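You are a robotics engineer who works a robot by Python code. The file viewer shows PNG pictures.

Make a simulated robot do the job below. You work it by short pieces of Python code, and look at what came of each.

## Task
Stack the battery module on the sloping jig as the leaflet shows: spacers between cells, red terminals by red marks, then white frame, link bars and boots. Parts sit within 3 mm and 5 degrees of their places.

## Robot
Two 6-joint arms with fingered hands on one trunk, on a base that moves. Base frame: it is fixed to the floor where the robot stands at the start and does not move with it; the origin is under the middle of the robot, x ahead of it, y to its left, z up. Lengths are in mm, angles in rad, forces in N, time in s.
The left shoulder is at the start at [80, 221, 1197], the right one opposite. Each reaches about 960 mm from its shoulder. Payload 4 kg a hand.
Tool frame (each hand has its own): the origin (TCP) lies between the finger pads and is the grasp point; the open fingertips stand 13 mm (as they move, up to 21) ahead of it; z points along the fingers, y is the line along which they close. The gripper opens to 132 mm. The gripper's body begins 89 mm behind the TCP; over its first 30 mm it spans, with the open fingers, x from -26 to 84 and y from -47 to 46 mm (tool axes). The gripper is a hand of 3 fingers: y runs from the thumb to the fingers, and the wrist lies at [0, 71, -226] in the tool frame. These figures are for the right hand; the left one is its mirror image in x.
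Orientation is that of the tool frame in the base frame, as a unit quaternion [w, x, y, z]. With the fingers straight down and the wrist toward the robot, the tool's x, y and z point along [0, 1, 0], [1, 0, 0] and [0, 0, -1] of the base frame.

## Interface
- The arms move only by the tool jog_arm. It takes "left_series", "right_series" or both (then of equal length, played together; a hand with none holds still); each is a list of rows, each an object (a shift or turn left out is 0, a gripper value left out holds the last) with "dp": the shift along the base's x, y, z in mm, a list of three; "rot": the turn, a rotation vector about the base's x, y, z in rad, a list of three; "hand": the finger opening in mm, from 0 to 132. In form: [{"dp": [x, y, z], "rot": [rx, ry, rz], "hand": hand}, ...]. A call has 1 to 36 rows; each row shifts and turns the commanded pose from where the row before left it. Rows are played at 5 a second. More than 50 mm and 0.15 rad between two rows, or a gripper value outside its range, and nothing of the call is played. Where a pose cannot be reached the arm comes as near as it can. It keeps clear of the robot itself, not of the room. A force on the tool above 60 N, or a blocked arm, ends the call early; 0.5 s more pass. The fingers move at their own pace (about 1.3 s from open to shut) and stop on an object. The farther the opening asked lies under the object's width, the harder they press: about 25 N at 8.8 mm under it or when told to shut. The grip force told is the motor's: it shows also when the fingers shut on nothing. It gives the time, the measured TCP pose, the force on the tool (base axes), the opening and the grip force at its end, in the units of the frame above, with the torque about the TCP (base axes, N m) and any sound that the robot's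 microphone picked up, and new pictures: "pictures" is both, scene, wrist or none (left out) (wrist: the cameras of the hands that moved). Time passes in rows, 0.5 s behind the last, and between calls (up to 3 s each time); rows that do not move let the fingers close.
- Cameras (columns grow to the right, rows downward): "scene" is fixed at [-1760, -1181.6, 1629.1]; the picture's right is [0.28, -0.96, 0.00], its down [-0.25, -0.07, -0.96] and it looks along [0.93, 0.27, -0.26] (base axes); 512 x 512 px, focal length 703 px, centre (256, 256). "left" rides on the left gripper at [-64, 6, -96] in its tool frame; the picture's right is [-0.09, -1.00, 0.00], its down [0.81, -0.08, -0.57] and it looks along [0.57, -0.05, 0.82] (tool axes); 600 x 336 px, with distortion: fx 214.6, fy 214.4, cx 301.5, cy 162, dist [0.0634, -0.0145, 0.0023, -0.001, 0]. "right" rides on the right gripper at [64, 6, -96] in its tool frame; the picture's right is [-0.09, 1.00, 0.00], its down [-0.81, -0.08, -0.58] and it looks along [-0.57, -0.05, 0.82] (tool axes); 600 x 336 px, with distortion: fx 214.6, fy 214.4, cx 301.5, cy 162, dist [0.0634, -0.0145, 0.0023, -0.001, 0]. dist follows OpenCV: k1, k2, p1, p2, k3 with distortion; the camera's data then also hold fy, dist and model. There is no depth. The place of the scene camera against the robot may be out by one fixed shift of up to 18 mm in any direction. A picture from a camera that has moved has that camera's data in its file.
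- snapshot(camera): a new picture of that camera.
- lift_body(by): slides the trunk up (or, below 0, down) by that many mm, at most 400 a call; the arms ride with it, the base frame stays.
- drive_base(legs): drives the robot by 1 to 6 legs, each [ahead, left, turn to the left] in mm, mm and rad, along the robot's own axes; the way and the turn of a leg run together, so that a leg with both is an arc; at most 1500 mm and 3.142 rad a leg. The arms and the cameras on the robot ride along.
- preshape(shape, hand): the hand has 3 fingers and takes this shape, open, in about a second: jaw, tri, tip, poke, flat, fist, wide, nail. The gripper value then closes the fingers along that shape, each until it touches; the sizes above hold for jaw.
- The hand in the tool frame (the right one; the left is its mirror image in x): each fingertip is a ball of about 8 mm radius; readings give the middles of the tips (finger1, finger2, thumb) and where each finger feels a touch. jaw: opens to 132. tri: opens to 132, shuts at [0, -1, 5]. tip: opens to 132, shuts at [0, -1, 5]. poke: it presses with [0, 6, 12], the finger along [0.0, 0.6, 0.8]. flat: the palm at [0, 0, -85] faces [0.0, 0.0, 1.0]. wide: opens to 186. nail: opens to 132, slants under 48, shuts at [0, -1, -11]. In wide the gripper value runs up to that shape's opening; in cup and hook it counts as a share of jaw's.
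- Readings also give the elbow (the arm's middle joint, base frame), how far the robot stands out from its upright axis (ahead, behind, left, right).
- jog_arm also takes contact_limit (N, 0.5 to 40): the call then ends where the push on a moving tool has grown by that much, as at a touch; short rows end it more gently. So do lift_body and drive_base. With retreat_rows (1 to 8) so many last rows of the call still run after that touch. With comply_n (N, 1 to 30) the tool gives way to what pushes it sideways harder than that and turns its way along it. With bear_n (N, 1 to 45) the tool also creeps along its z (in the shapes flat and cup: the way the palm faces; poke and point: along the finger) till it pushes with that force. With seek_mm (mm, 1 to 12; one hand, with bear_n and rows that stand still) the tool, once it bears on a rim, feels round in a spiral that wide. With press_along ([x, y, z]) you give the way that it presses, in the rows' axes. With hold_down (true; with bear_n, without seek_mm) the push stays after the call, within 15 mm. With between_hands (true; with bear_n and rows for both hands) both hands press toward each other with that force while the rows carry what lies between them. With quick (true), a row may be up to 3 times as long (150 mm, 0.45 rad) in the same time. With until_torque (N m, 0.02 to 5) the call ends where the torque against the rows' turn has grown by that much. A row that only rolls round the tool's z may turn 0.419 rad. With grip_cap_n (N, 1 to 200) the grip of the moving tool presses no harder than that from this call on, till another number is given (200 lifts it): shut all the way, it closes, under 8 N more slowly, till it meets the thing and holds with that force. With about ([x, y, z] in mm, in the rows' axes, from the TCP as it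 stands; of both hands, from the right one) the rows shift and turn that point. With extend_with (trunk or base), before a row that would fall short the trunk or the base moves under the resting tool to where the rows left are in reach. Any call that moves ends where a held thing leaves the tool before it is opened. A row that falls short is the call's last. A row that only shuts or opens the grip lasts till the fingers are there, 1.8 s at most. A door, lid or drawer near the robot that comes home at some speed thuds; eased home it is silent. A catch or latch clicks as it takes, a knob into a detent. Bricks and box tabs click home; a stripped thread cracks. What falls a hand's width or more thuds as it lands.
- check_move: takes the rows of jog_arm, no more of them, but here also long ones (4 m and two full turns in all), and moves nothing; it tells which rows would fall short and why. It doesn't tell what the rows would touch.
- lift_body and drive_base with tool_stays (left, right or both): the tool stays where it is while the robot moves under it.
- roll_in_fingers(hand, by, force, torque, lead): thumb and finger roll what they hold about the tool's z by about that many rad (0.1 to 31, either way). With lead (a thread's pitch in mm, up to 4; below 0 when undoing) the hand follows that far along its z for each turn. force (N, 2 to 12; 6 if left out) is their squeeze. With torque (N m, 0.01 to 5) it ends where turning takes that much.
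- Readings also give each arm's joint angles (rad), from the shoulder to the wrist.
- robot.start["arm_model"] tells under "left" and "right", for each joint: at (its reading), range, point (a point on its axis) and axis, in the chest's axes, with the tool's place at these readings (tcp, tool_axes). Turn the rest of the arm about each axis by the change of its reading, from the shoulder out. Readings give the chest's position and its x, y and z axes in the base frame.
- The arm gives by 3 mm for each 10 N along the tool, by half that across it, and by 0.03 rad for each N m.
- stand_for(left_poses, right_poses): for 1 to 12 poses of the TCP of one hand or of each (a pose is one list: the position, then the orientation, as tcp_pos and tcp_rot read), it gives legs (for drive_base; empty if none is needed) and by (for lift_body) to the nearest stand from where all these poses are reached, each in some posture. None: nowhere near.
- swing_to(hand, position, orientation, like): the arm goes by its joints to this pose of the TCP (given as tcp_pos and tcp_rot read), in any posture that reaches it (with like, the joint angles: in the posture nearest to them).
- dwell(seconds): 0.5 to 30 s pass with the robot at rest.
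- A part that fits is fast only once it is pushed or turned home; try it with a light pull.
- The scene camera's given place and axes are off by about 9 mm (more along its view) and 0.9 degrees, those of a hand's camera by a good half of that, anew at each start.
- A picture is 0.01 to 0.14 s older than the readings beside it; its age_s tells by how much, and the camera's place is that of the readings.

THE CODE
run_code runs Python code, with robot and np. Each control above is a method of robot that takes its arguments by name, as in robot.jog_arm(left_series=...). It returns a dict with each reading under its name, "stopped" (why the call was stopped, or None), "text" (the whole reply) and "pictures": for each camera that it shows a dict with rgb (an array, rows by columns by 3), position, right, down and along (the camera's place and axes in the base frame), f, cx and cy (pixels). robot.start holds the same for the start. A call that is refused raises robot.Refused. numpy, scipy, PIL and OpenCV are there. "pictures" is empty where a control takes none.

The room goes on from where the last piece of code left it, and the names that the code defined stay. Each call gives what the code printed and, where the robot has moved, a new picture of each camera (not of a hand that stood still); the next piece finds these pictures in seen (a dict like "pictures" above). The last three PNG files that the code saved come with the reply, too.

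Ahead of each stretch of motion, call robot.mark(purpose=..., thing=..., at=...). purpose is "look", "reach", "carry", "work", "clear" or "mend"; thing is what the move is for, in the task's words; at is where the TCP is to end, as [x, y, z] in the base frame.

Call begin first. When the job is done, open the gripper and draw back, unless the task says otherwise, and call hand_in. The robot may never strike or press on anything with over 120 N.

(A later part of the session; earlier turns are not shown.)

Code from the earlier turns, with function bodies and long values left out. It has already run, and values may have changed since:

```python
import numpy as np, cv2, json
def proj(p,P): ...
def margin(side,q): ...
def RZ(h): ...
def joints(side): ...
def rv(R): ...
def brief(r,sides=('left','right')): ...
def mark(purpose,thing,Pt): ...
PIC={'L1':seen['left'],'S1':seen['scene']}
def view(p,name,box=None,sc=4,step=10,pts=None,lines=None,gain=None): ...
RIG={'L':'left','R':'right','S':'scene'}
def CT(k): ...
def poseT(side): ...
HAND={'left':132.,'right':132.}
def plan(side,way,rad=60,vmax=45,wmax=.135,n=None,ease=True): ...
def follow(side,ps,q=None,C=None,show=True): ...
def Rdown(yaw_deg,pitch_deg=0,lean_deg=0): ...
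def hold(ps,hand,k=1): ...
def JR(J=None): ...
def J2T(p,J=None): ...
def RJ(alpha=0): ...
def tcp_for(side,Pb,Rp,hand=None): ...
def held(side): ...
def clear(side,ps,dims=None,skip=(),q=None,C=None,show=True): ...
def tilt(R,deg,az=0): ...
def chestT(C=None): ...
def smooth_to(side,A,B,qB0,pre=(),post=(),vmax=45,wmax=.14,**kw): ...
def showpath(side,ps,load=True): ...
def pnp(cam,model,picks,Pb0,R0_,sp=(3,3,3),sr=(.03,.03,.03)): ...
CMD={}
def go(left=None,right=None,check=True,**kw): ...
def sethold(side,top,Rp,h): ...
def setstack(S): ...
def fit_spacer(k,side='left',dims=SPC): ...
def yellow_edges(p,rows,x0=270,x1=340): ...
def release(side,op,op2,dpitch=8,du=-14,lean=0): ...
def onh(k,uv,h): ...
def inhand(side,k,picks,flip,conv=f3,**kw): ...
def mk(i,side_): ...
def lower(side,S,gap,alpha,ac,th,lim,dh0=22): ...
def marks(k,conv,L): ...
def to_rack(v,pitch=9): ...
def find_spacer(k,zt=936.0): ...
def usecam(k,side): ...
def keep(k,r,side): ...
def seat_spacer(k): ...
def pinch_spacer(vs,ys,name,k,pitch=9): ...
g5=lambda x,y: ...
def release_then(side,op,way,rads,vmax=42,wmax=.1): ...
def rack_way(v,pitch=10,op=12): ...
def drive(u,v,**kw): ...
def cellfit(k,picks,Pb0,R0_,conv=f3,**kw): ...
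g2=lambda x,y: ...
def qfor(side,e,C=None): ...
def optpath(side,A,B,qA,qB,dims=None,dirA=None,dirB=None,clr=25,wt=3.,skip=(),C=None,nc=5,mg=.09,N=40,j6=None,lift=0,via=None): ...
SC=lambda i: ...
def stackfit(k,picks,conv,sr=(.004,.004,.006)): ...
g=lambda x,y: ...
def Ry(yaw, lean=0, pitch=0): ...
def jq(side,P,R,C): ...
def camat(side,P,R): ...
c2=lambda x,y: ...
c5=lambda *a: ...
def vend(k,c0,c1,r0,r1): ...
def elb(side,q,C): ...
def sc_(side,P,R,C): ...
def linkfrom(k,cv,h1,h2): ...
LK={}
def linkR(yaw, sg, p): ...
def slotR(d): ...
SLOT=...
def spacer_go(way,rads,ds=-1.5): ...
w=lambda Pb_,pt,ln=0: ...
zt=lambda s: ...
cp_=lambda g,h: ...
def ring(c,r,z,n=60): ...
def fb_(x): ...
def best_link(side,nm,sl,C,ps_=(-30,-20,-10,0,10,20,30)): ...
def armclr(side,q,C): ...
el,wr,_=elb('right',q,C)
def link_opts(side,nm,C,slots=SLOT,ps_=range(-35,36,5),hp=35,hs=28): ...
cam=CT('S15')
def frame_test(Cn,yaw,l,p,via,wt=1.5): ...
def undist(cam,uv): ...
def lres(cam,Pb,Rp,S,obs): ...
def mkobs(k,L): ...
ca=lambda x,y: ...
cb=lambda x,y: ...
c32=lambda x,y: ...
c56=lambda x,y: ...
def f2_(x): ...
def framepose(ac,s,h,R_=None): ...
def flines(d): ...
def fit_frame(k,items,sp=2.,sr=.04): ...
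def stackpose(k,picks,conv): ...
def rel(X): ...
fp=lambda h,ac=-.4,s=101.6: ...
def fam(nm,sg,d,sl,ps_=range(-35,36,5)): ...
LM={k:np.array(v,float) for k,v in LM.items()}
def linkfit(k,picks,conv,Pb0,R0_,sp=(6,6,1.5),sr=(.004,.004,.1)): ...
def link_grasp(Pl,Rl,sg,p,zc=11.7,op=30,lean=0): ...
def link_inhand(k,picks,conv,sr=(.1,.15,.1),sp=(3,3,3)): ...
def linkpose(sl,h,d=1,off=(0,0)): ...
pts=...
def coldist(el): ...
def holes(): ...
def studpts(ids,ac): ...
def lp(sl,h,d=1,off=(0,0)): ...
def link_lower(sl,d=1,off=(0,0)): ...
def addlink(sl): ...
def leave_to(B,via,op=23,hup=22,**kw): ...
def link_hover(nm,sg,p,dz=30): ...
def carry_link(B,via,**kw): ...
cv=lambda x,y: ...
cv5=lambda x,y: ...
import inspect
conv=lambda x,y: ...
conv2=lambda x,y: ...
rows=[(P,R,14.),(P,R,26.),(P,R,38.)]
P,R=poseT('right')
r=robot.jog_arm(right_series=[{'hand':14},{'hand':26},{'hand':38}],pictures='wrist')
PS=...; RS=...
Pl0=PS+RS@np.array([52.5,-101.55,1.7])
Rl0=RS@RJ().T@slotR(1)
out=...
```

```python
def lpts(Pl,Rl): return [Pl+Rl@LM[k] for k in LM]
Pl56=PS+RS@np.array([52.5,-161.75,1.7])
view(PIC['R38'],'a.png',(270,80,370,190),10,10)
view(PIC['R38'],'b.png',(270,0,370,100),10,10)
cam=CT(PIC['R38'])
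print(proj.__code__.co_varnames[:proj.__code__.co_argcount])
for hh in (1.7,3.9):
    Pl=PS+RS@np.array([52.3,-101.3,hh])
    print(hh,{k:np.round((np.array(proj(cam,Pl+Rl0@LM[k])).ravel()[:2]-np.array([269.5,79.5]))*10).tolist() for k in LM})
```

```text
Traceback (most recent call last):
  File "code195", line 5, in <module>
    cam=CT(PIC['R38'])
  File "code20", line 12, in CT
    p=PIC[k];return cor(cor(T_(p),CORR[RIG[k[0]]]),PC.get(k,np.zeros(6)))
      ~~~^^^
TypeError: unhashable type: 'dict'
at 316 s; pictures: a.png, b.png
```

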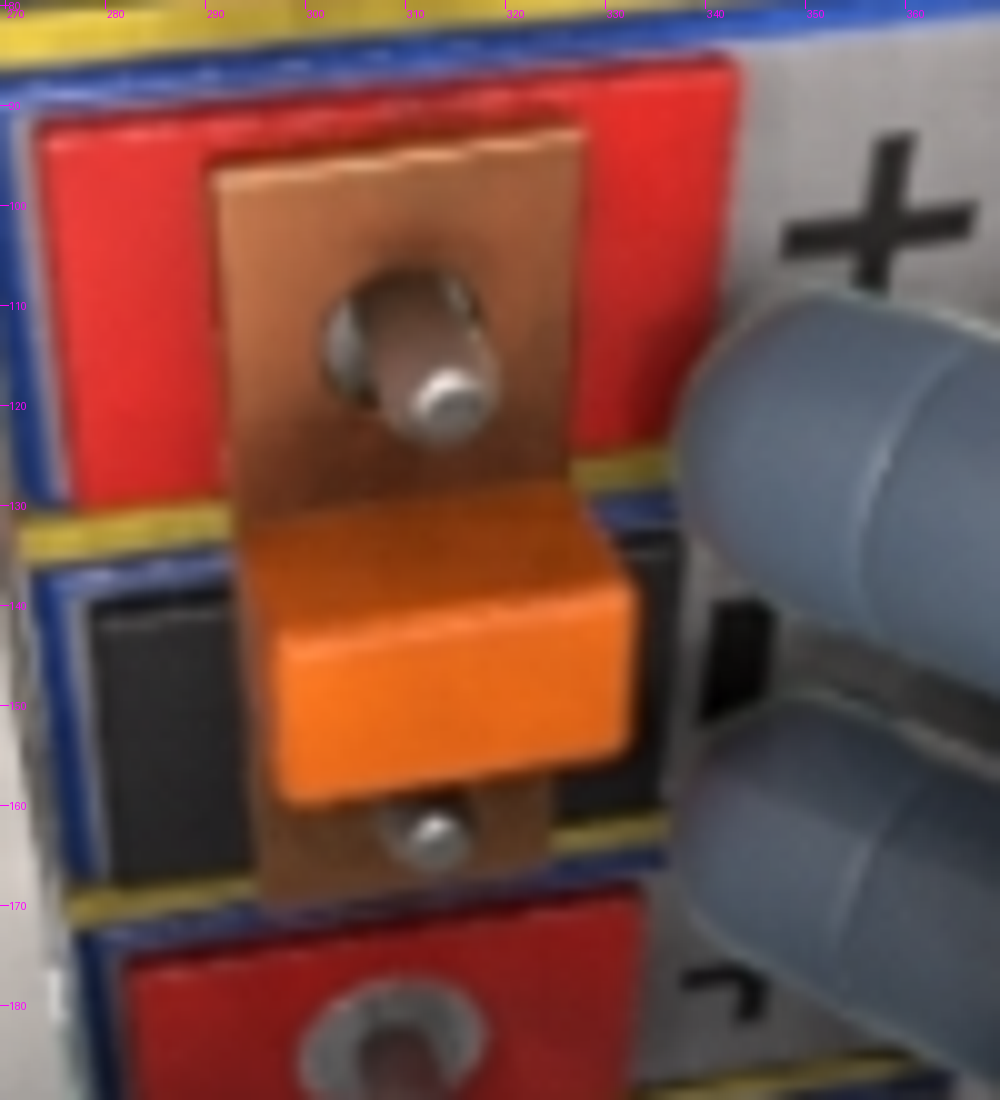

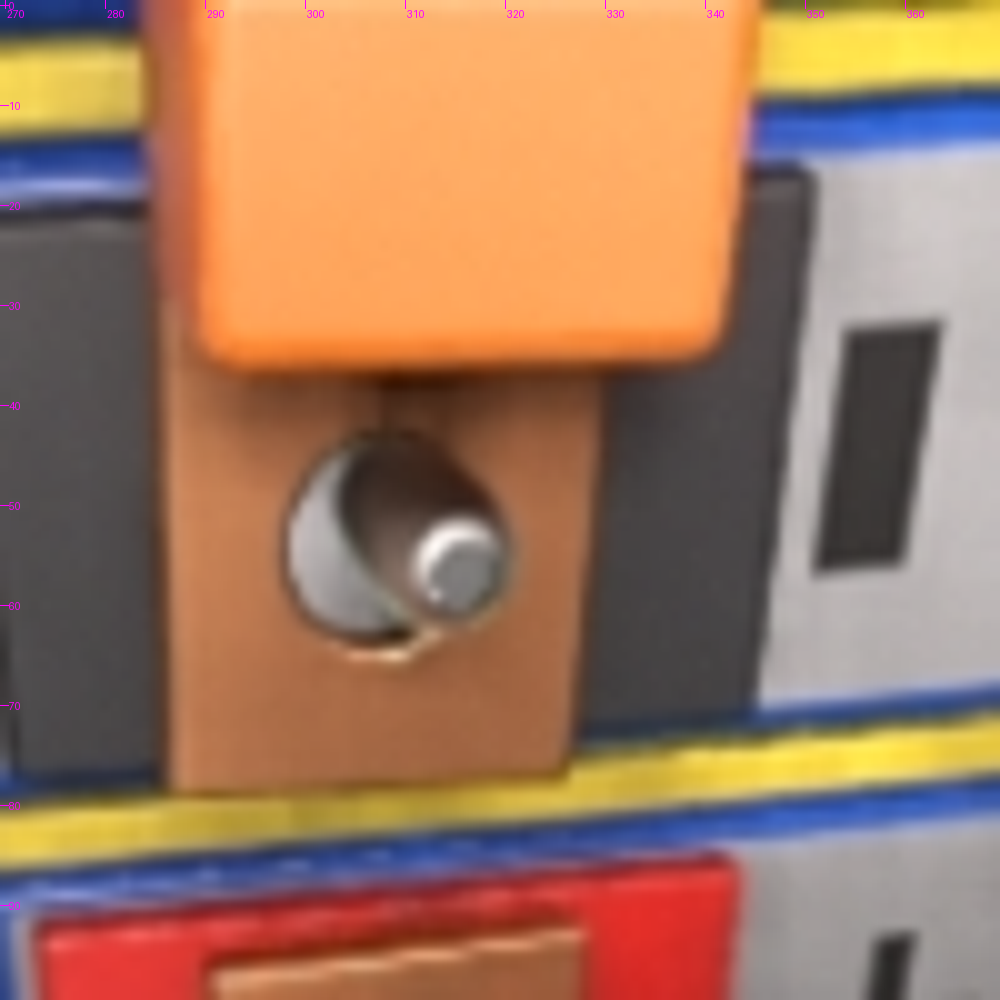

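```python
ca=lambda x,y:(x/10+269.5,y/10+79.5); cb=lambda x,y:(x/10+269.5,y/10-.5)
out=linkfit('R38',{'c+l':(213,178),'c+r':(583,133),'b+l':(238,530),'b+r':(572,483),'t+l':(277,645),'t+r':(636,590),'t-l':(286,805),'t-r':(628,750),'c-l':(258,905),'c-r':(550,870),'h+':(405,340)},ca,Pl0,Rl0,sp=(4,4,4),sr=(.1,.1,.1))
print(rel(out[0]), np.degrees(rv(Rl0.T@out[1])))
out=linkfit('R38',{'c-l':(168,795),'c-r':(570,778),'t-l':(198,360),'t-r':(725,350),'h-':(388,540)},cb,Pl56,Rl0,sp=(4,4,4),sr=(.02,.02,.1))
print(rel(out[0]), np.degrees(rv(Rl0.T@out[1])))
cam=CT('R38')
for hh in (1.7,3.9):
    Pl=PS+RS@np.array([52.3,-101.3,hh])
    print(hh,{k:np.round((np.array(proj(cam,Pl+Rl0@LM[k])).ravel()[:2]-np.array([269.5,79.5]))*10).tolist() for k in LM})
```

```text
pnp shift [-1.13 -0.18  1.8 ] rot deg [ 1.29 -0.99  0.77] rms px 0.50
link [632.35 -18.89 997.76] yaw -88.39
[ 52.25 100.37   3.5 ] [ 1.29 -0.99  0.77]
pnp shift [-0.92  0.5   3.46] rot deg [ 0.19 -1.38 -2.57] rms px 0.26
link [ 633.89  -74.85 1020.52] yaw -91.96
[ 52.99 160.77   5.16] [ 0.19 -1.38 -2.57]
1.7 {'h+': [398.0, 315.0], 'h-': [396.0, 743.0], 'c+l': [207.0, 141.0], 't+l': [262.0, 603.0], 'b+l': [227.0, 485.0], 'c+r': [586.0, 105.0], 't+r': [625.0, 558.0], 'b+r': [564.0, 446.0], 'c-l': [250.0, 889.0], 't-l': [269.0, 764.0], 'b-l': [236.0, 641.0], 'c-r': [540.0, 848.0], 't-r': [611.0, 719.0], 'b-r': [555.0, 602.0]}
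3.9 {'h+': [406.0, 333.0], 'h-': [404.0, 764.0], 'c+l': [214.0, 159.0], 't+l': [269.0, 626.0], 'b+l': [233.0, 505.0], 'c+r': [598.0, 121.0], 't+r': [637.0, 580.0], 'b+r': [575.0, 465.0], 'c-l': [255.0, 911.0], 't-l': [276.0, 788.0], 'b-l': [242.0, 662.0], 'c-r': [548.0, 869.0], 't-r': [622.0, 742.0], 'b-r': [564.0, 622.0]}
at 316 s; pictures: none, as the robot has not moved
```

```python
addlink('34')
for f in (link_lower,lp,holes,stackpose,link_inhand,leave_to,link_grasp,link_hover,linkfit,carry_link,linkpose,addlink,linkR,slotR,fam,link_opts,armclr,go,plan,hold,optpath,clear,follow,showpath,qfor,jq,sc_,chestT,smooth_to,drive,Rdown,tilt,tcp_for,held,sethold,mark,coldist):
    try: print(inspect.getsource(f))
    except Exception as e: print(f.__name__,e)
```

```text
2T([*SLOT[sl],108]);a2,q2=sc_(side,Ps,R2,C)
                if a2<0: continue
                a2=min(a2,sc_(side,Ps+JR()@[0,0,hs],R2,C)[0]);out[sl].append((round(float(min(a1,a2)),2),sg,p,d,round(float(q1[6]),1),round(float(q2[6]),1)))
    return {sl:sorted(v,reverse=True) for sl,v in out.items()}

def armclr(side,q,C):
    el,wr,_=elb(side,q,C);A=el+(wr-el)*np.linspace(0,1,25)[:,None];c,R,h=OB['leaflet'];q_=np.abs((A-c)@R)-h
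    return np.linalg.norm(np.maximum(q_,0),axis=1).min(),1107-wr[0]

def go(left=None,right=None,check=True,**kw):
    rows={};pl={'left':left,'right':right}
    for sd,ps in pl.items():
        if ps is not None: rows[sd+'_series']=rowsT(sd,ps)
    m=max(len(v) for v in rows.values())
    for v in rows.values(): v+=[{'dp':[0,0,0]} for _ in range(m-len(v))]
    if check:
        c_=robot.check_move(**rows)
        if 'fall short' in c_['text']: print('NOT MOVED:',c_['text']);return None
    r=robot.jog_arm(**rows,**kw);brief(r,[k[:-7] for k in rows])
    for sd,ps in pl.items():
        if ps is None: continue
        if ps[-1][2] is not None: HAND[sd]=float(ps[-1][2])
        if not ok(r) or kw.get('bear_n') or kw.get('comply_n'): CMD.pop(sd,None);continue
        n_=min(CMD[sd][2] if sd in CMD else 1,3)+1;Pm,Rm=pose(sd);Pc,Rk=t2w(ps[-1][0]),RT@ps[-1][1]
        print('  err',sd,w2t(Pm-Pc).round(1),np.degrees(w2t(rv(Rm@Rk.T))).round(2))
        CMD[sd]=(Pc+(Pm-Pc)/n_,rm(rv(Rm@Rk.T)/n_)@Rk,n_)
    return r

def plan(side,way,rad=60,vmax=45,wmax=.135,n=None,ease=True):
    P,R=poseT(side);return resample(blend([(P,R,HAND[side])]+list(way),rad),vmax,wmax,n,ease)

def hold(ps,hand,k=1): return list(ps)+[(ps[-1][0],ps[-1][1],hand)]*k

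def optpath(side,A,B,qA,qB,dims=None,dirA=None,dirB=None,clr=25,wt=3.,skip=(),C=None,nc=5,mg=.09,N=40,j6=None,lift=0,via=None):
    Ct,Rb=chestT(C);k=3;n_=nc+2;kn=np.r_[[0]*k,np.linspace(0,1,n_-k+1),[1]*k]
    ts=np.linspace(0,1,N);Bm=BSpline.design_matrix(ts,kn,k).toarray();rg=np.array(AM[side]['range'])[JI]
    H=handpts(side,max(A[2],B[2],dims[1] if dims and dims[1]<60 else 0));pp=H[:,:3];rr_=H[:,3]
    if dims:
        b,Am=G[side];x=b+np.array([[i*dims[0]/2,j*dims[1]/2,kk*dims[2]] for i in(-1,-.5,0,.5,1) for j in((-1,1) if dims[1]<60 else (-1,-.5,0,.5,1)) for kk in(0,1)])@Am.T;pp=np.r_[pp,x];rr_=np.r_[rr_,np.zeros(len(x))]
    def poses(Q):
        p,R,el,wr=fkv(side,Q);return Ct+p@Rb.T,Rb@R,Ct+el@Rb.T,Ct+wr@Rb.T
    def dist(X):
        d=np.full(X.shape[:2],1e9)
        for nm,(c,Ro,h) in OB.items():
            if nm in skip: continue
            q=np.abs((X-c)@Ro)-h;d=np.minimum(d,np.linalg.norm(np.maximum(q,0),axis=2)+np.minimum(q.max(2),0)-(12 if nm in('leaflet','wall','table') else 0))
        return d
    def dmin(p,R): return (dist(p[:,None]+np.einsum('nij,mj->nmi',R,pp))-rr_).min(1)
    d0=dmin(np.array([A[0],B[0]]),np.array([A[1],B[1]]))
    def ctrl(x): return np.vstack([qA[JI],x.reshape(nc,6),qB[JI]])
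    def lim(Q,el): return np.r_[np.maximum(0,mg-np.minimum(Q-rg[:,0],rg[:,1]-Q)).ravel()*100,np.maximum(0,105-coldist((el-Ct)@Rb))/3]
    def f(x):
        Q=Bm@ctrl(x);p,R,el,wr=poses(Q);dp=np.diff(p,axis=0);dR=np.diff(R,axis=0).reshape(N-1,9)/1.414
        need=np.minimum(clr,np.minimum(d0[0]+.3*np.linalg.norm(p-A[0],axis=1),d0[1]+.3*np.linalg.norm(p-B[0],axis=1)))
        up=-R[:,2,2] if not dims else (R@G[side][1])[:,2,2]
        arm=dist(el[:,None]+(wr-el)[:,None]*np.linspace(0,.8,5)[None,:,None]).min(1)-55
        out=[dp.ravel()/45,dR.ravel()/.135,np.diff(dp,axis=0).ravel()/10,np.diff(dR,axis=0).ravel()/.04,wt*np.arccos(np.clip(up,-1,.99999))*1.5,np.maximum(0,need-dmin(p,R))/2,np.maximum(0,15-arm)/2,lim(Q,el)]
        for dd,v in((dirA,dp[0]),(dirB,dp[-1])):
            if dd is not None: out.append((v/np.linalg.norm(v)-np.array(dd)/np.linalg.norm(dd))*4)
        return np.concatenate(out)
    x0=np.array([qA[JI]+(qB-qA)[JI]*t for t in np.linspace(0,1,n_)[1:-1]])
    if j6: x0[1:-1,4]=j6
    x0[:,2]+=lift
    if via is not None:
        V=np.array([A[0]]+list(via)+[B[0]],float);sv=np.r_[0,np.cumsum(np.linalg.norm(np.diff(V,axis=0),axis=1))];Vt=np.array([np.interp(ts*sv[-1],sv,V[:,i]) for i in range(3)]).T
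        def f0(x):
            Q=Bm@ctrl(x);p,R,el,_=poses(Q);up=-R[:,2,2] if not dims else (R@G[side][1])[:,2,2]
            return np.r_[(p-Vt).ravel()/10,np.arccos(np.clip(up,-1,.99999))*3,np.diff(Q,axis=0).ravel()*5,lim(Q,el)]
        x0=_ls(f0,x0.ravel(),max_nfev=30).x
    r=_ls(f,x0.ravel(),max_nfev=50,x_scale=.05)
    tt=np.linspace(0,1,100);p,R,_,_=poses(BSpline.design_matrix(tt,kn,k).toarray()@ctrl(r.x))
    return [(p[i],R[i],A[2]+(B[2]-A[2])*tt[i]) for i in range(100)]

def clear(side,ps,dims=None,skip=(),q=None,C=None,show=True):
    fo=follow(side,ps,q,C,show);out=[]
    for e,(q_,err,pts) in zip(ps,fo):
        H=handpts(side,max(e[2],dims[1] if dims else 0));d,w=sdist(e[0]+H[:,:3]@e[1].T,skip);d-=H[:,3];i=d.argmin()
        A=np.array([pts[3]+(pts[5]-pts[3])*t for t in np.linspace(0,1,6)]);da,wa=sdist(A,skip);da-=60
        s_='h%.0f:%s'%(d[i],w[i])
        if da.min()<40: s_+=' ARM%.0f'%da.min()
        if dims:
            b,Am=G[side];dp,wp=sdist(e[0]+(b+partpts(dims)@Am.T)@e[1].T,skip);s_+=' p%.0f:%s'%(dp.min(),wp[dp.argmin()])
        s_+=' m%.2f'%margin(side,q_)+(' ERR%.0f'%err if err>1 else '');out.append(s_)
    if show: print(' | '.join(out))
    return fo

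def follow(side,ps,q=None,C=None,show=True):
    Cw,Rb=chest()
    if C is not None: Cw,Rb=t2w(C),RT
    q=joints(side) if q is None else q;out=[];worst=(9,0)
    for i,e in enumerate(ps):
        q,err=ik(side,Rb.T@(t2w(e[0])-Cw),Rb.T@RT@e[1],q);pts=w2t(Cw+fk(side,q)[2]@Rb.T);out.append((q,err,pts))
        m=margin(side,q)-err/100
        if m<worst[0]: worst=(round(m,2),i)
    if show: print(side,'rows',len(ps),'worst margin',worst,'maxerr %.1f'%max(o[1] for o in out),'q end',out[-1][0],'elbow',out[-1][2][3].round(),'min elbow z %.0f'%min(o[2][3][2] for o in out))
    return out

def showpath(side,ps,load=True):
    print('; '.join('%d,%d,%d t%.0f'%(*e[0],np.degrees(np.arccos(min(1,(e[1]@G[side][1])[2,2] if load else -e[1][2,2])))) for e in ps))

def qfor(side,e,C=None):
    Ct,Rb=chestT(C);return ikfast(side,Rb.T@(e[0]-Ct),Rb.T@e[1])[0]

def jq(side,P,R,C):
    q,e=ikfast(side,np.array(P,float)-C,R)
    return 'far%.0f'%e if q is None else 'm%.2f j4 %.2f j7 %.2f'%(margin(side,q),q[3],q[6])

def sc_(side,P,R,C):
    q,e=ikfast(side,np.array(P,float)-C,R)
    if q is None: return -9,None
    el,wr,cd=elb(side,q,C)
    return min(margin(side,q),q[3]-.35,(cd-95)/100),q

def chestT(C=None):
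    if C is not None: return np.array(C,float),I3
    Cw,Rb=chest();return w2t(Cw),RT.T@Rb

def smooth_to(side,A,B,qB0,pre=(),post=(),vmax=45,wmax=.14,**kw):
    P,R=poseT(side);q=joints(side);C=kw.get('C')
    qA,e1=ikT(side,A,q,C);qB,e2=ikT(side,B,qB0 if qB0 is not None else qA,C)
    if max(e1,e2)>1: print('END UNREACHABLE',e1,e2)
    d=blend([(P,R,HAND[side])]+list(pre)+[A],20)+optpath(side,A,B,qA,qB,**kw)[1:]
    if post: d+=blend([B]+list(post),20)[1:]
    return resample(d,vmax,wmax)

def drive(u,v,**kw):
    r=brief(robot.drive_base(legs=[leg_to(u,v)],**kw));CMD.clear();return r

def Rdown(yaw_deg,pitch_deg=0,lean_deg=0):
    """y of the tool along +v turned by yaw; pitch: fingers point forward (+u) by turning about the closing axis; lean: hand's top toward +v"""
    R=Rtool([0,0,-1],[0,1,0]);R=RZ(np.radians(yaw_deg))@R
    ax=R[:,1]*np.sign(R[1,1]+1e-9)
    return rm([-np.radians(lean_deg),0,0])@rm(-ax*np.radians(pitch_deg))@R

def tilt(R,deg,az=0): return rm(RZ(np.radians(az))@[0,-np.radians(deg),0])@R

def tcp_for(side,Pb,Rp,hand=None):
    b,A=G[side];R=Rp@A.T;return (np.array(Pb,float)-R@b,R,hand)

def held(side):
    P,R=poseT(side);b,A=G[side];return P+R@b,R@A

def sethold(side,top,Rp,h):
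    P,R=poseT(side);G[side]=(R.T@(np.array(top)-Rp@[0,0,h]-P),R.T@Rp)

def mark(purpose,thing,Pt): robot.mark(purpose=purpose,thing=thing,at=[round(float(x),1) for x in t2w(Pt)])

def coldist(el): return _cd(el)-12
at 316 s; pictures: none, as the robot has not moved
```

```python
HAND['right']=38.
C0=chestT()[0];print(C0)
for C in (C0,C0+[20,0,0],C0+[0,-60,0],C0+[20,-60,0],C0+[20,-120,0]):
    o=link_opts('right','l5',C,slots=['12','23','45'])
    print(C.round(),{k:v[:3] for k,v in o.items()})
```

```text
[ 439.39   26.59 1582.8 ]
[ 439.   27. 1583.] {'12': [(0.04, 1, -10, -1, -1.5, -2.1)], '23': [], '45': []}
[ 459.   27. 1583.] {'12': [], '23': [], '45': []}
[ 439.  -33. 1583.] {'12': [(0.05, 1, -10, -1, -1.5, -2.0)], '23': [(-0.04, 1, -10, 1, -1.5, 1.6)], '45': []}
[ 459.  -33. 1583.] {'12': [], '23': [], '45': []}
[ 459.  -93. 1583.] {'12': [(0.15, -1, -5, 1, 1.0, -1.9)], '23': [], '45': []}
at 316 s; pictures: none, as the robot has not moved
```

```python
def pick_sc(nm,sg,p,C,hp=35):
    Pl,yaw=LK[nm];R,Rl=linkR(yaw,sg,p);a1,q1=sc_('right',Pl+[0,0,16],R,C)
    if q1 is None: return -9,None
    a=min(a1+(.2 if nm=='l5' and margin('right',q1)>a1 else 0),sc_('right',Pl+[0,0,16+hp],R,C)[0])
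    return a,(q1,)+armclr('right',q1,C)
def place_sc(sl,sg,p,d,C,hs=25):
    R,Rl=linkR(0,sg,p);R2=slotR(d)@Rl.T@R;Ps=J2T([*SLOT[sl],108]);a2,q2=sc_('right',Ps,R2,C)
    if q2 is None: return -9,None
    return min(a2,sc_('right',Ps+JR()@[0,0,hs],R2,C)[0]),q2
print('l5 picks')
for C in (C0,C0+[20,0,0],C0+[0,-80,0],C0+[20,-80,0],C0+[20,-160,0]):
    o=[]
    for sg in (1,-1):
        for p in range(-20,21,5):
            a,x=pick_sc('l5',sg,p,C)
            if a>0: o.append('sg%d p%d m%.2f j4 %.2f j7 %.1f clr%.0f w%.0f'%(sg,p,a,x[0][3],x[0][6],x[1],x[2]))
    print(C.round(),o)
print('places')
for sl in ('12','23','45'):
  for sg,d in ((1,1),(1,-1),(-1,1),(-1,-1)):
    for p in (-10,-5,0,5,10):
        o=[]
        for uv in ((440,26),(370,26),(300,26),(370,-60),(300,-60),(440,-60),(440,-130),(370,-130)):
            a,q=place_sc(sl,sg,p,d,np.array([*uv,1583.]))
            o.append('%5.2f'%a if a>0 else '  -  ')
        if any(x!='  -  ' for x in o): print(sl,'sg',sg,'d',d,'p',p,' '.join(o))
```

```text
l5 picks
[ 439.   27. 1583.] ['sg1 p-10 m0.27 j4 0.42 j7 -1.5 clr60 w81', 'sg1 p-5 m0.52 j4 0.67 j7 -1.6 clr39 w100', 'sg1 p0 m0.66 j4 0.81 j7 -1.6 clr25 w119', 'sg1 p5 m0.75 j4 0.91 j7 -1.6 clr13 w138', 'sg1 p10 m0.81 j4 0.99 j7 -1.5 clr2 w157', 'sg1 p15 m0.87 j4 1.05 j7 -1.5 clr2 w175', 'sg1 p20 m0.90 j4 1.09 j7 -1.5 clr3 w193', 'sg-1 p10 m0.27 j4 0.42 j7 0.6 clr39 w118', 'sg-1 p15 m0.42 j4 0.57 j7 0.6 clr21 w137', 'sg-1 p20 m0.44 j4 0.65 j7 0.5 clr3 w155']
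[ 459.   27. 1583.] ['sg1 p-15 m0.22 j4 0.37 j7 -1.6 clr73 w63', 'sg1 p-10 m0.51 j4 0.66 j7 -1.6 clr48 w81', 'sg1 p-5 m0.67 j4 0.82 j7 -1.6 clr33 w100', 'sg1 p0 m0.76 j4 0.93 j7 -1.6 clr21 w119', 'sg1 p5 m0.83 j4 1.01 j7 -1.6 clr11 w138', 'sg1 p10 m0.89 j4 1.08 j7 -1.6 clr1 w157', 'sg1 p15 m0.94 j4 1.13 j7 -1.5 clr2 w175', 'sg1 p20 m0.97 j4 1.17 j7 -1.5 clr3 w193', 'sg-1 p5 m0.35 j4 0.51 j7 0.7 clr49 w100', 'sg-1 p10 m0.36 j4 0.65 j7 0.7 clr31 w118', 'sg-1 p15 m0.38 j4 0.73 j7 0.6 clr15 w137', 'sg-1 p20 m0.41 j4 0.78 j7 0.5 clr0 w155']
[ 439.  -53. 1583.] ['sg1 p-10 m0.27 j4 0.42 j7 -1.4 clr61 w81', 'sg1 p-5 m0.52 j4 0.67 j7 -1.5 clr39 w100', 'sg1 p0 m0.67 j4 0.82 j7 -1.5 clr25 w119', 'sg1 p5 m0.76 j4 0.93 j7 -1.4 clr12 w138', 'sg1 p10 m0.83 j4 1.01 j7 -1.4 clr1 w157', 'sg1 p15 m0.88 j4 1.07 j7 -1.4 clr1 w175', 'sg1 p20 m0.92 j4 1.11 j7 -1.3 clr3 w193', 'sg-1 p5 m0.42 j4 0.57 j7 0.8 clr44 w100', 'sg-1 p10 m0.45 j4 0.70 j7 0.8 clr27 w119', 'sg-1 p15 m0.48 j4 0.79 j7 0.7 clr11 w137', 'sg-1 p20 m0.51 j4 0.85 j7 0.7 clr1 w155']
[ 459.  -53. 1583.] ['sg1 p-15 m0.19 j4 0.34 j7 -1.5 clr75 w63', 'sg1 p-10 m0.51 j4 0.66 j7 -1.5 clr48 w81', 'sg1 p-5 m0.67 j4 0.82 j7 -1.5 clr33 w100', 'sg1 p0 m0.73 j4 0.94 j7 -1.5 clr21 w119', 'sg1 p5 m0.79 j4 1.03 j7 -1.5 clr10 w138', 'sg1 p10 m0.86 j4 1.10 j7 -1.4 clr1 w157', 'sg1 p15 m0.93 j4 1.15 j7 -1.4 clr1 w175', 'sg1 p20 m0.99 j4 1.19 j7 -1.3 clr3 w193', 'sg-1 p0 m0.37 j4 0.60 j7 0.9 clr53 w81', 'sg-1 p5 m0.39 j4 0.74 j7 0.9 clr36 w100', 'sg-1 p10 m0.42 j4 0.84 j7 0.8 clr22 w119', 'sg-1 p15 m0.45 j4 0.90 j7 0.7 clr8 w137', 'sg-1 p20 m0.49 j4 0.95 j7 0.7 clr1 w155']
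[ 459. -133. 1583.] ['sg1 p-10 m0.37 j4 0.52 j7 -1.4 clr57 w81', 'sg1 p-5 m0.58 j4 0.73 j7 -1.4 clr38 w100', 'sg1 p0 m0.63 j4 0.87 j7 -1.4 clr24 w119', 'sg1 p5 m0.68 j4 0.97 j7 -1.3 clr12 w138', 'sg1 p10 m0.74 j4 1.05 j7 -1.3 clr2 w157', 'sg1 p15 m0.81 j4 1.11 j7 -1.2 clr2 w175', 'sg1 p20 m0.88 j4 1.15 j7 -1.1 clr3 w193', 'sg-1 p-5 m0.34 j4 0.49 j7 1.1 clr68 w62', 'sg-1 p0 m0.45 j4 0.69 j7 1.1 clr47 w81', 'sg-1 p5 m0.47 j4 0.82 j7 1.0 clr32 w100', 'sg-1 p10 m0.51 j4 0.91 j7 1.0 clr18 w119', 'sg-1 p15 m0.55 j4 0.98 j7 0.9 clr6 w137', 'sg-1 p20 m0.60 j4 1.03 j7 0.8 clr4 w155']
places
12 sg 1 d -1 p -10  0.05  0.19  0.32  0.18  0.30  0.06  0.11  0.22
12 sg 1 d -1 p -5  0.09  0.23  0.36  0.21  0.33  0.10  0.13  0.24
12 sg 1 d -1 p 0  0.14  0.28  0.41  0.25  0.37  0.14  0.17  0.27
12 sg 1 d -1 p 5  0.20  0.34  0.46  0.30  0.42  0.18  0.20  0.31
12 sg 1 d -1 p 10  0.26  0.40  0.52  0.35  0.47  0.23  0.25  0.36
12 sg -1 d 1 p -10  0.26  0.40  0.52  0.35  0.47  0.23  0.25  0.36
12 sg -1 d 1 p -5  0.20  0.34  0.46  0.30  0.42  0.18  0.20  0.31
12 sg -1 d 1 p 0  0.14  0.28  0.41  0.25  0.37  0.14  0.17  0.27
12 sg -1 d 1 p 5  0.09  0.23  0.36  0.21  0.33  0.10  0.13  0.24
12 sg -1 d 1 p 10  0.05  0.19  0.32  0.18  0.30  0.06  0.11  0.22
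23 sg 1 d 1 p -10   -     -     -     -     -     -    0.02   -  
23 sg 1 d -1 p -10   -     -    0.11   -    0.09   -     -    0.01
23 sg 1 d -1 p -5   -    0.00  0.16  0.01  0.13   -     -    0.04
23 sg 1 d -1 p 0   -    0.05  0.21  0.05  0.17   -     -    0.07
23 sg 1 d -1 p 5   -    0.11  0.27  0.09  0.22   -    0.01  0.11
23 sg 1 d -1 p 10   -    0.18  0.34  0.15  0.28  0.02  0.05  0.16
23 sg -1 d 1 p -10   -    0.18  0.34  0.15  0.28  0.02  0.05  0.16
23 sg -1 d 1 p -5   -    0.11  0.27  0.09  0.22   -    0.01  0.11
23 sg -1 d 1 p 0   -    0.05  0.21  0.05  0.17   -     -    0.07
23 sg -1 d 1 p 5   -    0.00  0.16  0.01  0.13   -     -    0.04
23 sg -1 d 1 p 10   -     -    0.11   -    0.09   -     -    0.01
23 sg -1 d -1 p 10   -     -     -     -     -     -    0.02   -  
45 sg 1 d -1 p -10   -     -    0.12   -    0.06   -     -     -  
45 sg 1 d -1 p -5   -     -    0.17   -    0.10   -     -     -  
45 sg 1 d -1 p 0   -    0.04  0.23  0.00  0.15   -     -    0.01
45 sg 1 d -1 p 5   -    0.10  0.30  0.06  0.20   -     -    0.05
45 sg 1 d -1 p 10   -    0.18  0.33  0.11  0.27   -     -    0.10
45 sg -1 d 1 p -10   -    0.18  0.33  0.11  0.27   -     -    0.10
45 sg -1 d 1 p -5   -    0.10  0.30  0.06  0.20   -     -    0.05
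45 sg -1 d 1 p 0   -    0.04  0.23  0.00  0.15   -     -    0.01
45 sg -1 d 1 p 5   -     -    0.17   -    0.10   -     -     -  
45 sg -1 d 1 p 10   -     -    0.12   -    0.06   -     -     -
at 316 s; pictures: none, as the robot has not moved
```

```python
r=robot.snapshot(camera='scene')
print([k for k in PIC.keys()][-20:], RIG)
keep('S90',r,'scene')
q=joints('right');el,wr,_=elb('right',q,C0);print(el,wr)
ax=(el-wr)/np.linalg.norm(el-wr)
cam=CT('S90')
pts=[wr+ax*t for t in (0,50,100,150,200,250,300,344)]
print([np.round(proj(cam,p),1) for p in pts])
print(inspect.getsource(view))
view(PIC['S90'],'a.png',(170,40,290,260),5,20)
```

```text
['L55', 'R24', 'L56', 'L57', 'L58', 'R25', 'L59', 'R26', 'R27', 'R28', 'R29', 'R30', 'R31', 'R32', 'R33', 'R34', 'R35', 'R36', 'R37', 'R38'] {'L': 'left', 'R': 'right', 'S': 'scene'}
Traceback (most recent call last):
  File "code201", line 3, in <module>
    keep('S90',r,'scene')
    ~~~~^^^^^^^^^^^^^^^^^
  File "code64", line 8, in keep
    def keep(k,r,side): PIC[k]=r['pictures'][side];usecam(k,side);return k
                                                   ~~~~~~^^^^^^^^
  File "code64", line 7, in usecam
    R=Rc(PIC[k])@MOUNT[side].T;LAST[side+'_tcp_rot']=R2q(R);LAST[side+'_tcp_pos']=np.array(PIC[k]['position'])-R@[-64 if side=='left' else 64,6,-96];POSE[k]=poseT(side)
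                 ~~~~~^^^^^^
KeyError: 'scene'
at 316 s; pictures: none, as the robot has not moved
```

```python
q=joints('right');el,wr,_=elb('right',q,C0);print(el,wr)
ax=(el-wr)/np.linalg.norm(el-wr)
cam=CT('S90')
pts=[wr+ax*t for t in (0,50,100,150,200,250,300,344)]
print([np.round(proj(cam,p),1) for p in pts])
print(np.linalg.norm(np.array(cam['position'])-wr) if isinstance(cam,dict) else cam)
view(PIC['S90'],'a.png',(170,40,290,260),5,20)
```

```text
[ 485.5  -274.   1215.92] [ 610.65   45.2  1245.51]
[array([[202.5, 176.5]]), array([[205.3, 180. ]]), array([[208.3, 183.7]]), array([[211.4, 187.5]]), array([[214.7, 191.5]]), array([[218. , 195.7]]), array([[221.5, 200. ]]), array([[224.7, 203.9]])]
2429.305165315288
at 316 s; pictures: a.png
```

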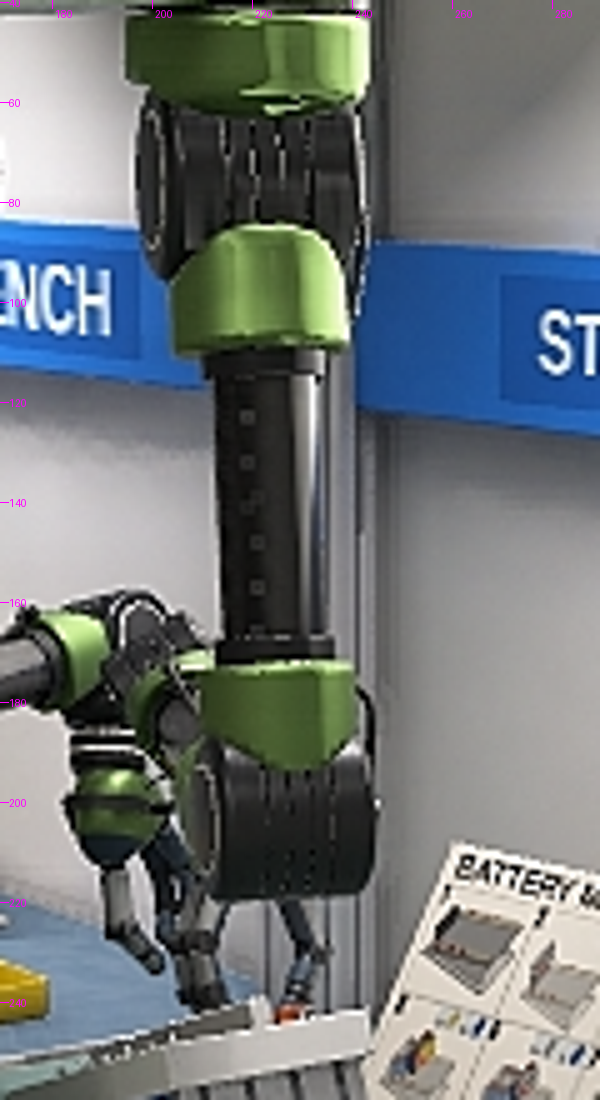

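```python
B=link_hover('l5',1,-10,dz=32)
B=(B[0],B[1],32.)
print(B[0],jq('right',B[0],B[1],C0))
ps=leave_to(B,[(660,-60,1100),(800,-200,1170),(930,-290,1170),(1000,-310,1050)],op=38,nc=6)[2:]
showpath('right',ps,False);fo=clear('right',ps)
print([round(armclr('right',f[0],C0)[0]) for f in fo]);print([round(armclr('right',f[0],C0)[1]) for f in fo])
print([round(f[0][3],2) for f in fo])
```

```text
[1007.29 -310.71  894.15] m0.74 j4 0.78 j7 -1.72
642,-10,1029 t19; 642,-6,1039 t19; 642,-8,1049 t15; 647,-18,1074 t9; 661,-34,1096 t6; 680,-55,1111 t4; 701,-77,1122 t4; 725,-99,1134 t3; 753,-122,1149 t1; 784,-149,1166 t2; 814,-179,1180 t4; 843,-212,1189 t4; 873,-244,1188 t2; 909,-267,1175 t1; 946,-275,1152 t1; 980,-272,1124 t2; 1009,-265,1090 t3; 1029,-260,1051 t4; 1031,-269,1008 t5; 1022,-289,969 t4; 1013,-306,928 t4; 1008,-311,902 t8; 1007,-310,894 t10
right rows 23 worst margin (np.float64(0.09), 8) maxerr 0.0 q end [ 0.08  0.45  0.    0.78 -0.76 -1.23 -1.72] elbow [ 716. -209. 1264.] min elbow z 1206
h13:studs m0.23 | h24:lk34 m0.20 | h32:barS m0.22 | h49:barS m0.23 | h62:lk56 m0.16 | h71:lk56 m0.11 | h83:lk56 m0.10 | h95:frameS m0.09 | h112:leaflet m0.09 | h97:leaflet m0.09 | h85:leaflet m0.10 | h78:leaflet m0.09 | h69:leaflet m0.09 | h55:leaflet m0.12 | h44:leaflet m0.19 | h58:leaflet m0.27 | h60:wall m0.36 | h43:wall m0.46 | h39:wall ARM39 m0.55 | h40:wall ARM36 m0.61 | h36:wall ARM25 m0.69 | h30:wall ARM11 m0.75 | h27:wall ARM8 m0.75
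[310, 315, 326, 343, 351, 348, 339, 330, 324, 321, 313, 299, 276, 250, 226, 203, 180, 154, 127, 102, 79, 67, 65]
[493, 493, 497, 500, 493, 476, 454, 429, 402, 374, 345, 310, 268, 223, 184, 152, 128, 112, 105, 102, 94, 85, 82]
[np.float64(2.11), np.float64(2.13), np.float64(2.2), np.float64(2.32), np.float64(2.41), np.float64(2.45), np.float64(2.47), np.float64(2.47), np.float64(2.48), np.float64(2.47), np.float64(2.45), np.float64(2.4), np.float64(2.29), np.float64(2.14), np.float64(1.99), np.float64(1.83), np.float64(1.69), np.float64(1.54), np.float64(1.4), np.float64(1.26), np.float64(1.06), np.float64(0.87), np.float64(0.78)]
at 316 s; pictures: none, as the robot has not moved
```

```python
mark('reach','link bar',B[0])
r=go(right=ps,pictures='both')
keep('R39',r,'right')
Pl,yaw=LK['l5'];Rl=RZ(np.radians(yaw))
print({k:np.round(proj(CT('R39'),Pl+Rl@LM[k]),1).tolist() for k in ('c+l','c+r','c-l','c-r')})
view(PIC['R39'],'a.png',(255,70,355,170),10,10)
PIC['S91']=r['pictures']['scene'];view(PIC['S91'],'b.png',(230,130,390,330),5,20)
```

```text
right T [1008.6 -312.1  893.8] z [-0.168, -0.051, -0.984] y [-0.273, 0.962, -0.003] F [ 0.1 -0.6  0. ] open 32.7 grip 0.0 q [ 0.08  0.43  0.    0.82 -0.76 -1.24 -1.73] touch None
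t 321.0 base [366.5, -242.6, -0.65] chest [366.0, -247.4, 1583.7] stopped None
  >> right joints allow a turn about the tool's z of: [0.524, -0.873]
  >> stops so far: 1
  err right [ 1.  -1.5 -0.4] [-0.21  0.08  0.12]
{'c+l': [[317.0, 157.2]], 'c+r': [[291.2, 159.0]], 'c-l': [[313.2, 86.9]], 'c-r': [[283.3, 89.4]]}
at 321 s; pictures: scene, right, a.png, b.png
```

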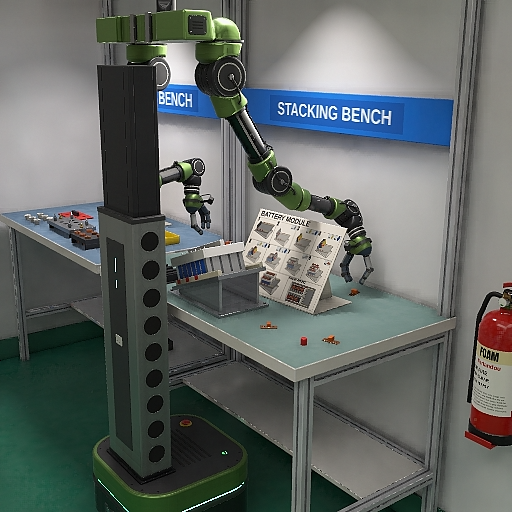

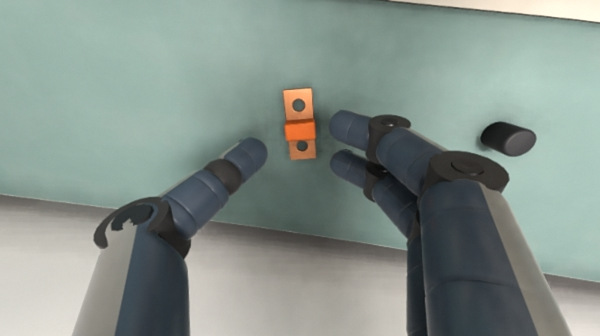

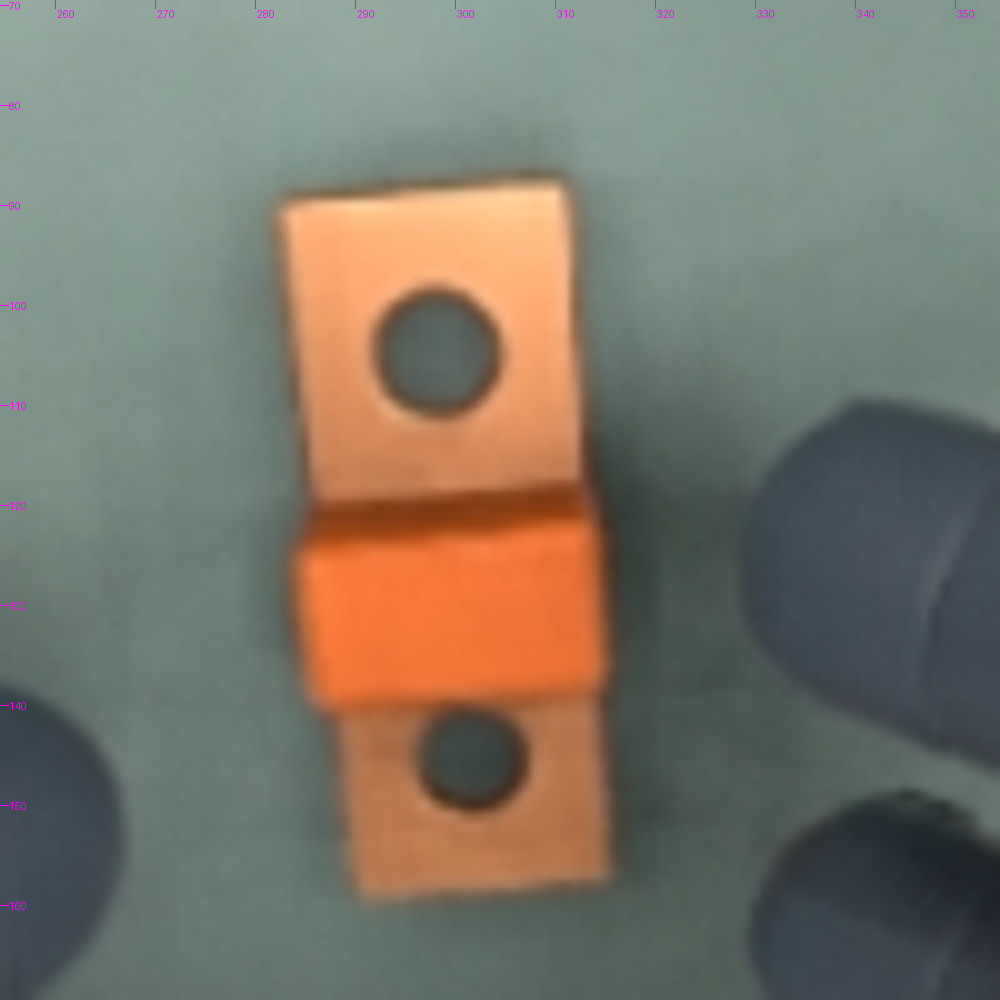

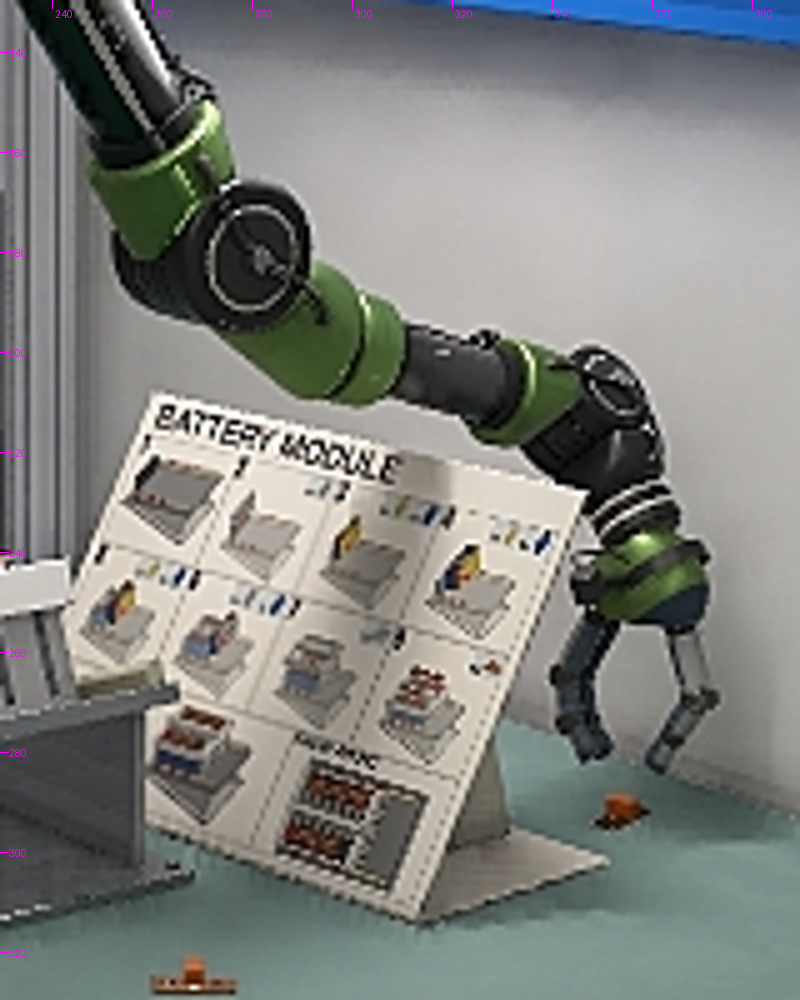

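```python
cv=lambda x,y:(x/10+254.5,y/10+69.5)
Pl,Rl=linkfit('R39',{'c-r':(281,200),'c-l':(567,181),'h-':(438,351),'h+':(472,758),'c+r':(357,903),'c+l':(613,882),'t-r':(296,550),'t-l':(598,522),'t+r':(315,712),'t+l':(608,690),'b-r':(313,505),'b-l':(583,482)},cv,Pl,Rl)
ps=link_grasp(Pl,Rl,1,-10,zc=10.7,op=30)
showpath('right',ps,False);fo=clear('right',ps);print([round(armclr('right',f[0],chestT()[0])[0]) for f in fo],[round(f[0][3],2) for f in fo])
view(PIC['R39'],'a.png',(465,105,555,175),10,10)
```

```text
pnp shift [ 0.25 -0.93  0.12] rot deg [-0.01 -0.02  0.02] rms px 0.35
link [1007.28 -311.68  842.32] yaw 15.74
1007,-311,890 t10; 1008,-312,882 t10; 1008,-312,875 t10; 1008,-312,867 t10; 1008,-312,861 t10; 1008,-312,858 t10; 1008,-312,858 t10; 1008,-312,858 t10
right rows 8 worst margin (np.float64(0.39), 7) maxerr 0.0 q end [ 0.08  0.59  0.    0.42 -0.83 -1.07 -1.55] elbow [ 758. -213. 1293.] min elbow z 1265
h26:wall ARM7 m0.73 | h26:table ARM4 m0.67 | h18:table ARM3 m0.60 | h10:table ARM2 m0.51 | h4:table ARM3 m0.44 | h1:table ARM4 m0.39 | h1:table ARM4 m0.39 | h1:table ARM4 m0.39
[64, 62, 60, 59, 60, 61, 61, 61] [np.float64(0.76), np.float64(0.7), np.float64(0.63), np.float64(0.55), np.float64(0.47), np.float64(0.42), np.float64(0.42), np.float64(0.42)]
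at 321 s; pictures: a.png
```

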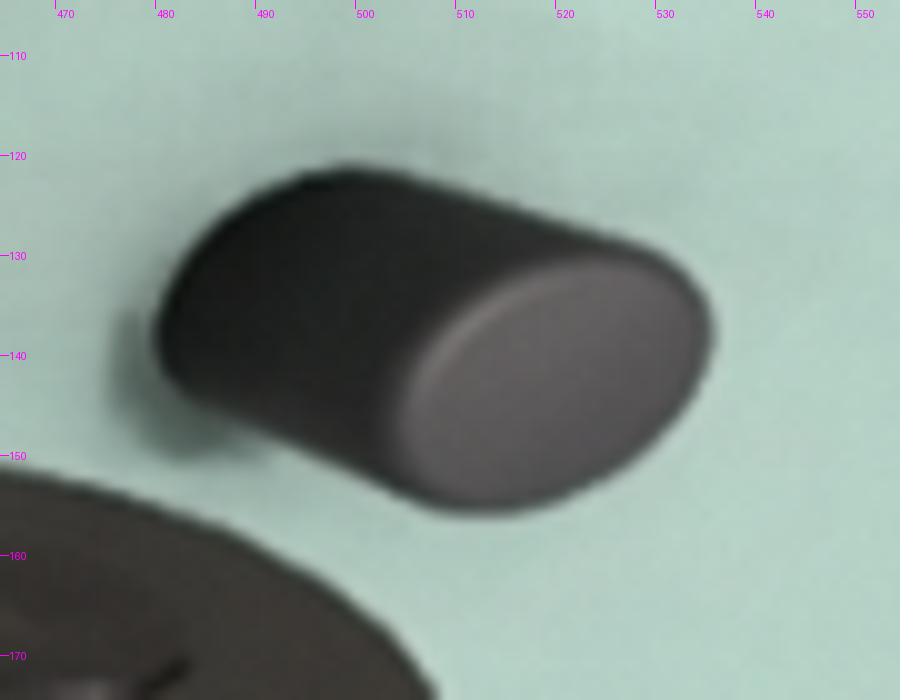

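```python
mark('reach','link bar',ps[-1][0])
r=go(right=ps,contact_limit=5,grip_cap_n=4,pictures='both')
keep('R40',r,'right')
print(r['text'][:1200])
view(PIC['R40'],'a.png',(255,70,365,190),9,10)
PIC['S92']=r['pictures']['scene'];view(PIC['S92'],'b.png',(230,130,390,330),5,20)
```

```text
right T [1008.9 -313.2  857.9] z [-0.169, -0.049, -0.984] y [-0.273, 0.962, -0.001] F [-0.  -0.8  0.1] open 14.1 grip 2.7 q [ 0.08  0.55  0.    0.5  -0.82 -1.09 -1.58] touch [[4.3, 13.1, 4.3], [-7.0, 11.4, 6.2], [0.2, -7.6, 3.6]]
t 325.2 base [366.5, -242.7, -0.65] chest [366.5, -247.8, 1583.6] stopped None
  >> right joints allow a turn about the tool's z of: [0.0, -1.047]
  >> stops so far: 1
  err right [ 0.4 -0.4 -0.3] [-0.11  0.13  0.09]
time_s: 325.2
left_tcp_pos: [759.6, -242.5, 998.8]
left_tcp_rot: [0.182, 0.738, 0.648, 0.054]
left_ft_force: [-0.7, 0.2, -0.2]
left_mean force: [0.06, -0.12, 0.07]
left_moment: [-0.02, 0.0, -0.04]
left_opening: 25.0
left_gripper_force: 0.0
left_shape: jaw
left_fingertips: [[-11.6, 21.2, 5.5], [12.0, 21.4, 5.5], [-0.3, -23.4, 3.9]]
left_joint angles: [0.234, -0.466, 0.0, 2.152, 0.251, -1.977, 0.295]
left_elbow: [435.1, -60.4, 1232.4]
right_tcp_pos: [610.2, -862.4, 857.9]
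right_tcp_rot: [-0.087, 0.187, 0.978, 0.016]
right_ft_force: [-0.5, -0.6, 0.1]
right_mean force: [-0.11, 0.14, 0.32]
right_moment: [-0.01, -0.01, 0.0]
right_opening: 14.1
right_gripper_force: 2.7
right_shape: tip
right_fingertips: [[12.4, 13.5, 4.9], [-11.6, 16.3, 4.7], [-0.1, -15.2, 5.0]]
right_touch: [[4.3, 13.1, 4.3], [-7.0, 11.4, 6.2], [0.2, -7.6, 3.6]]
right_joint angles: [0.084, 0.55, 0.0, 0.503, -0.82, -1.093, -1.58]
right_elbow: [464.1, -622.0, 1284.1]
right joints allow a turn about the tool's z of: [0.0, -1.047]
trunk travel left (down, up): [-836.0, 4.0]
robot x, y, heading: [366.5, -242.7, -0.65]
stands out: [639.0, 290.0, 322.0, 401.0]
chest position: [366.5, -247.8, 1583.6]
chest axes: [[0.7972, -0.603
at 325 s; pictures: scene, right, a.png, b.png
```

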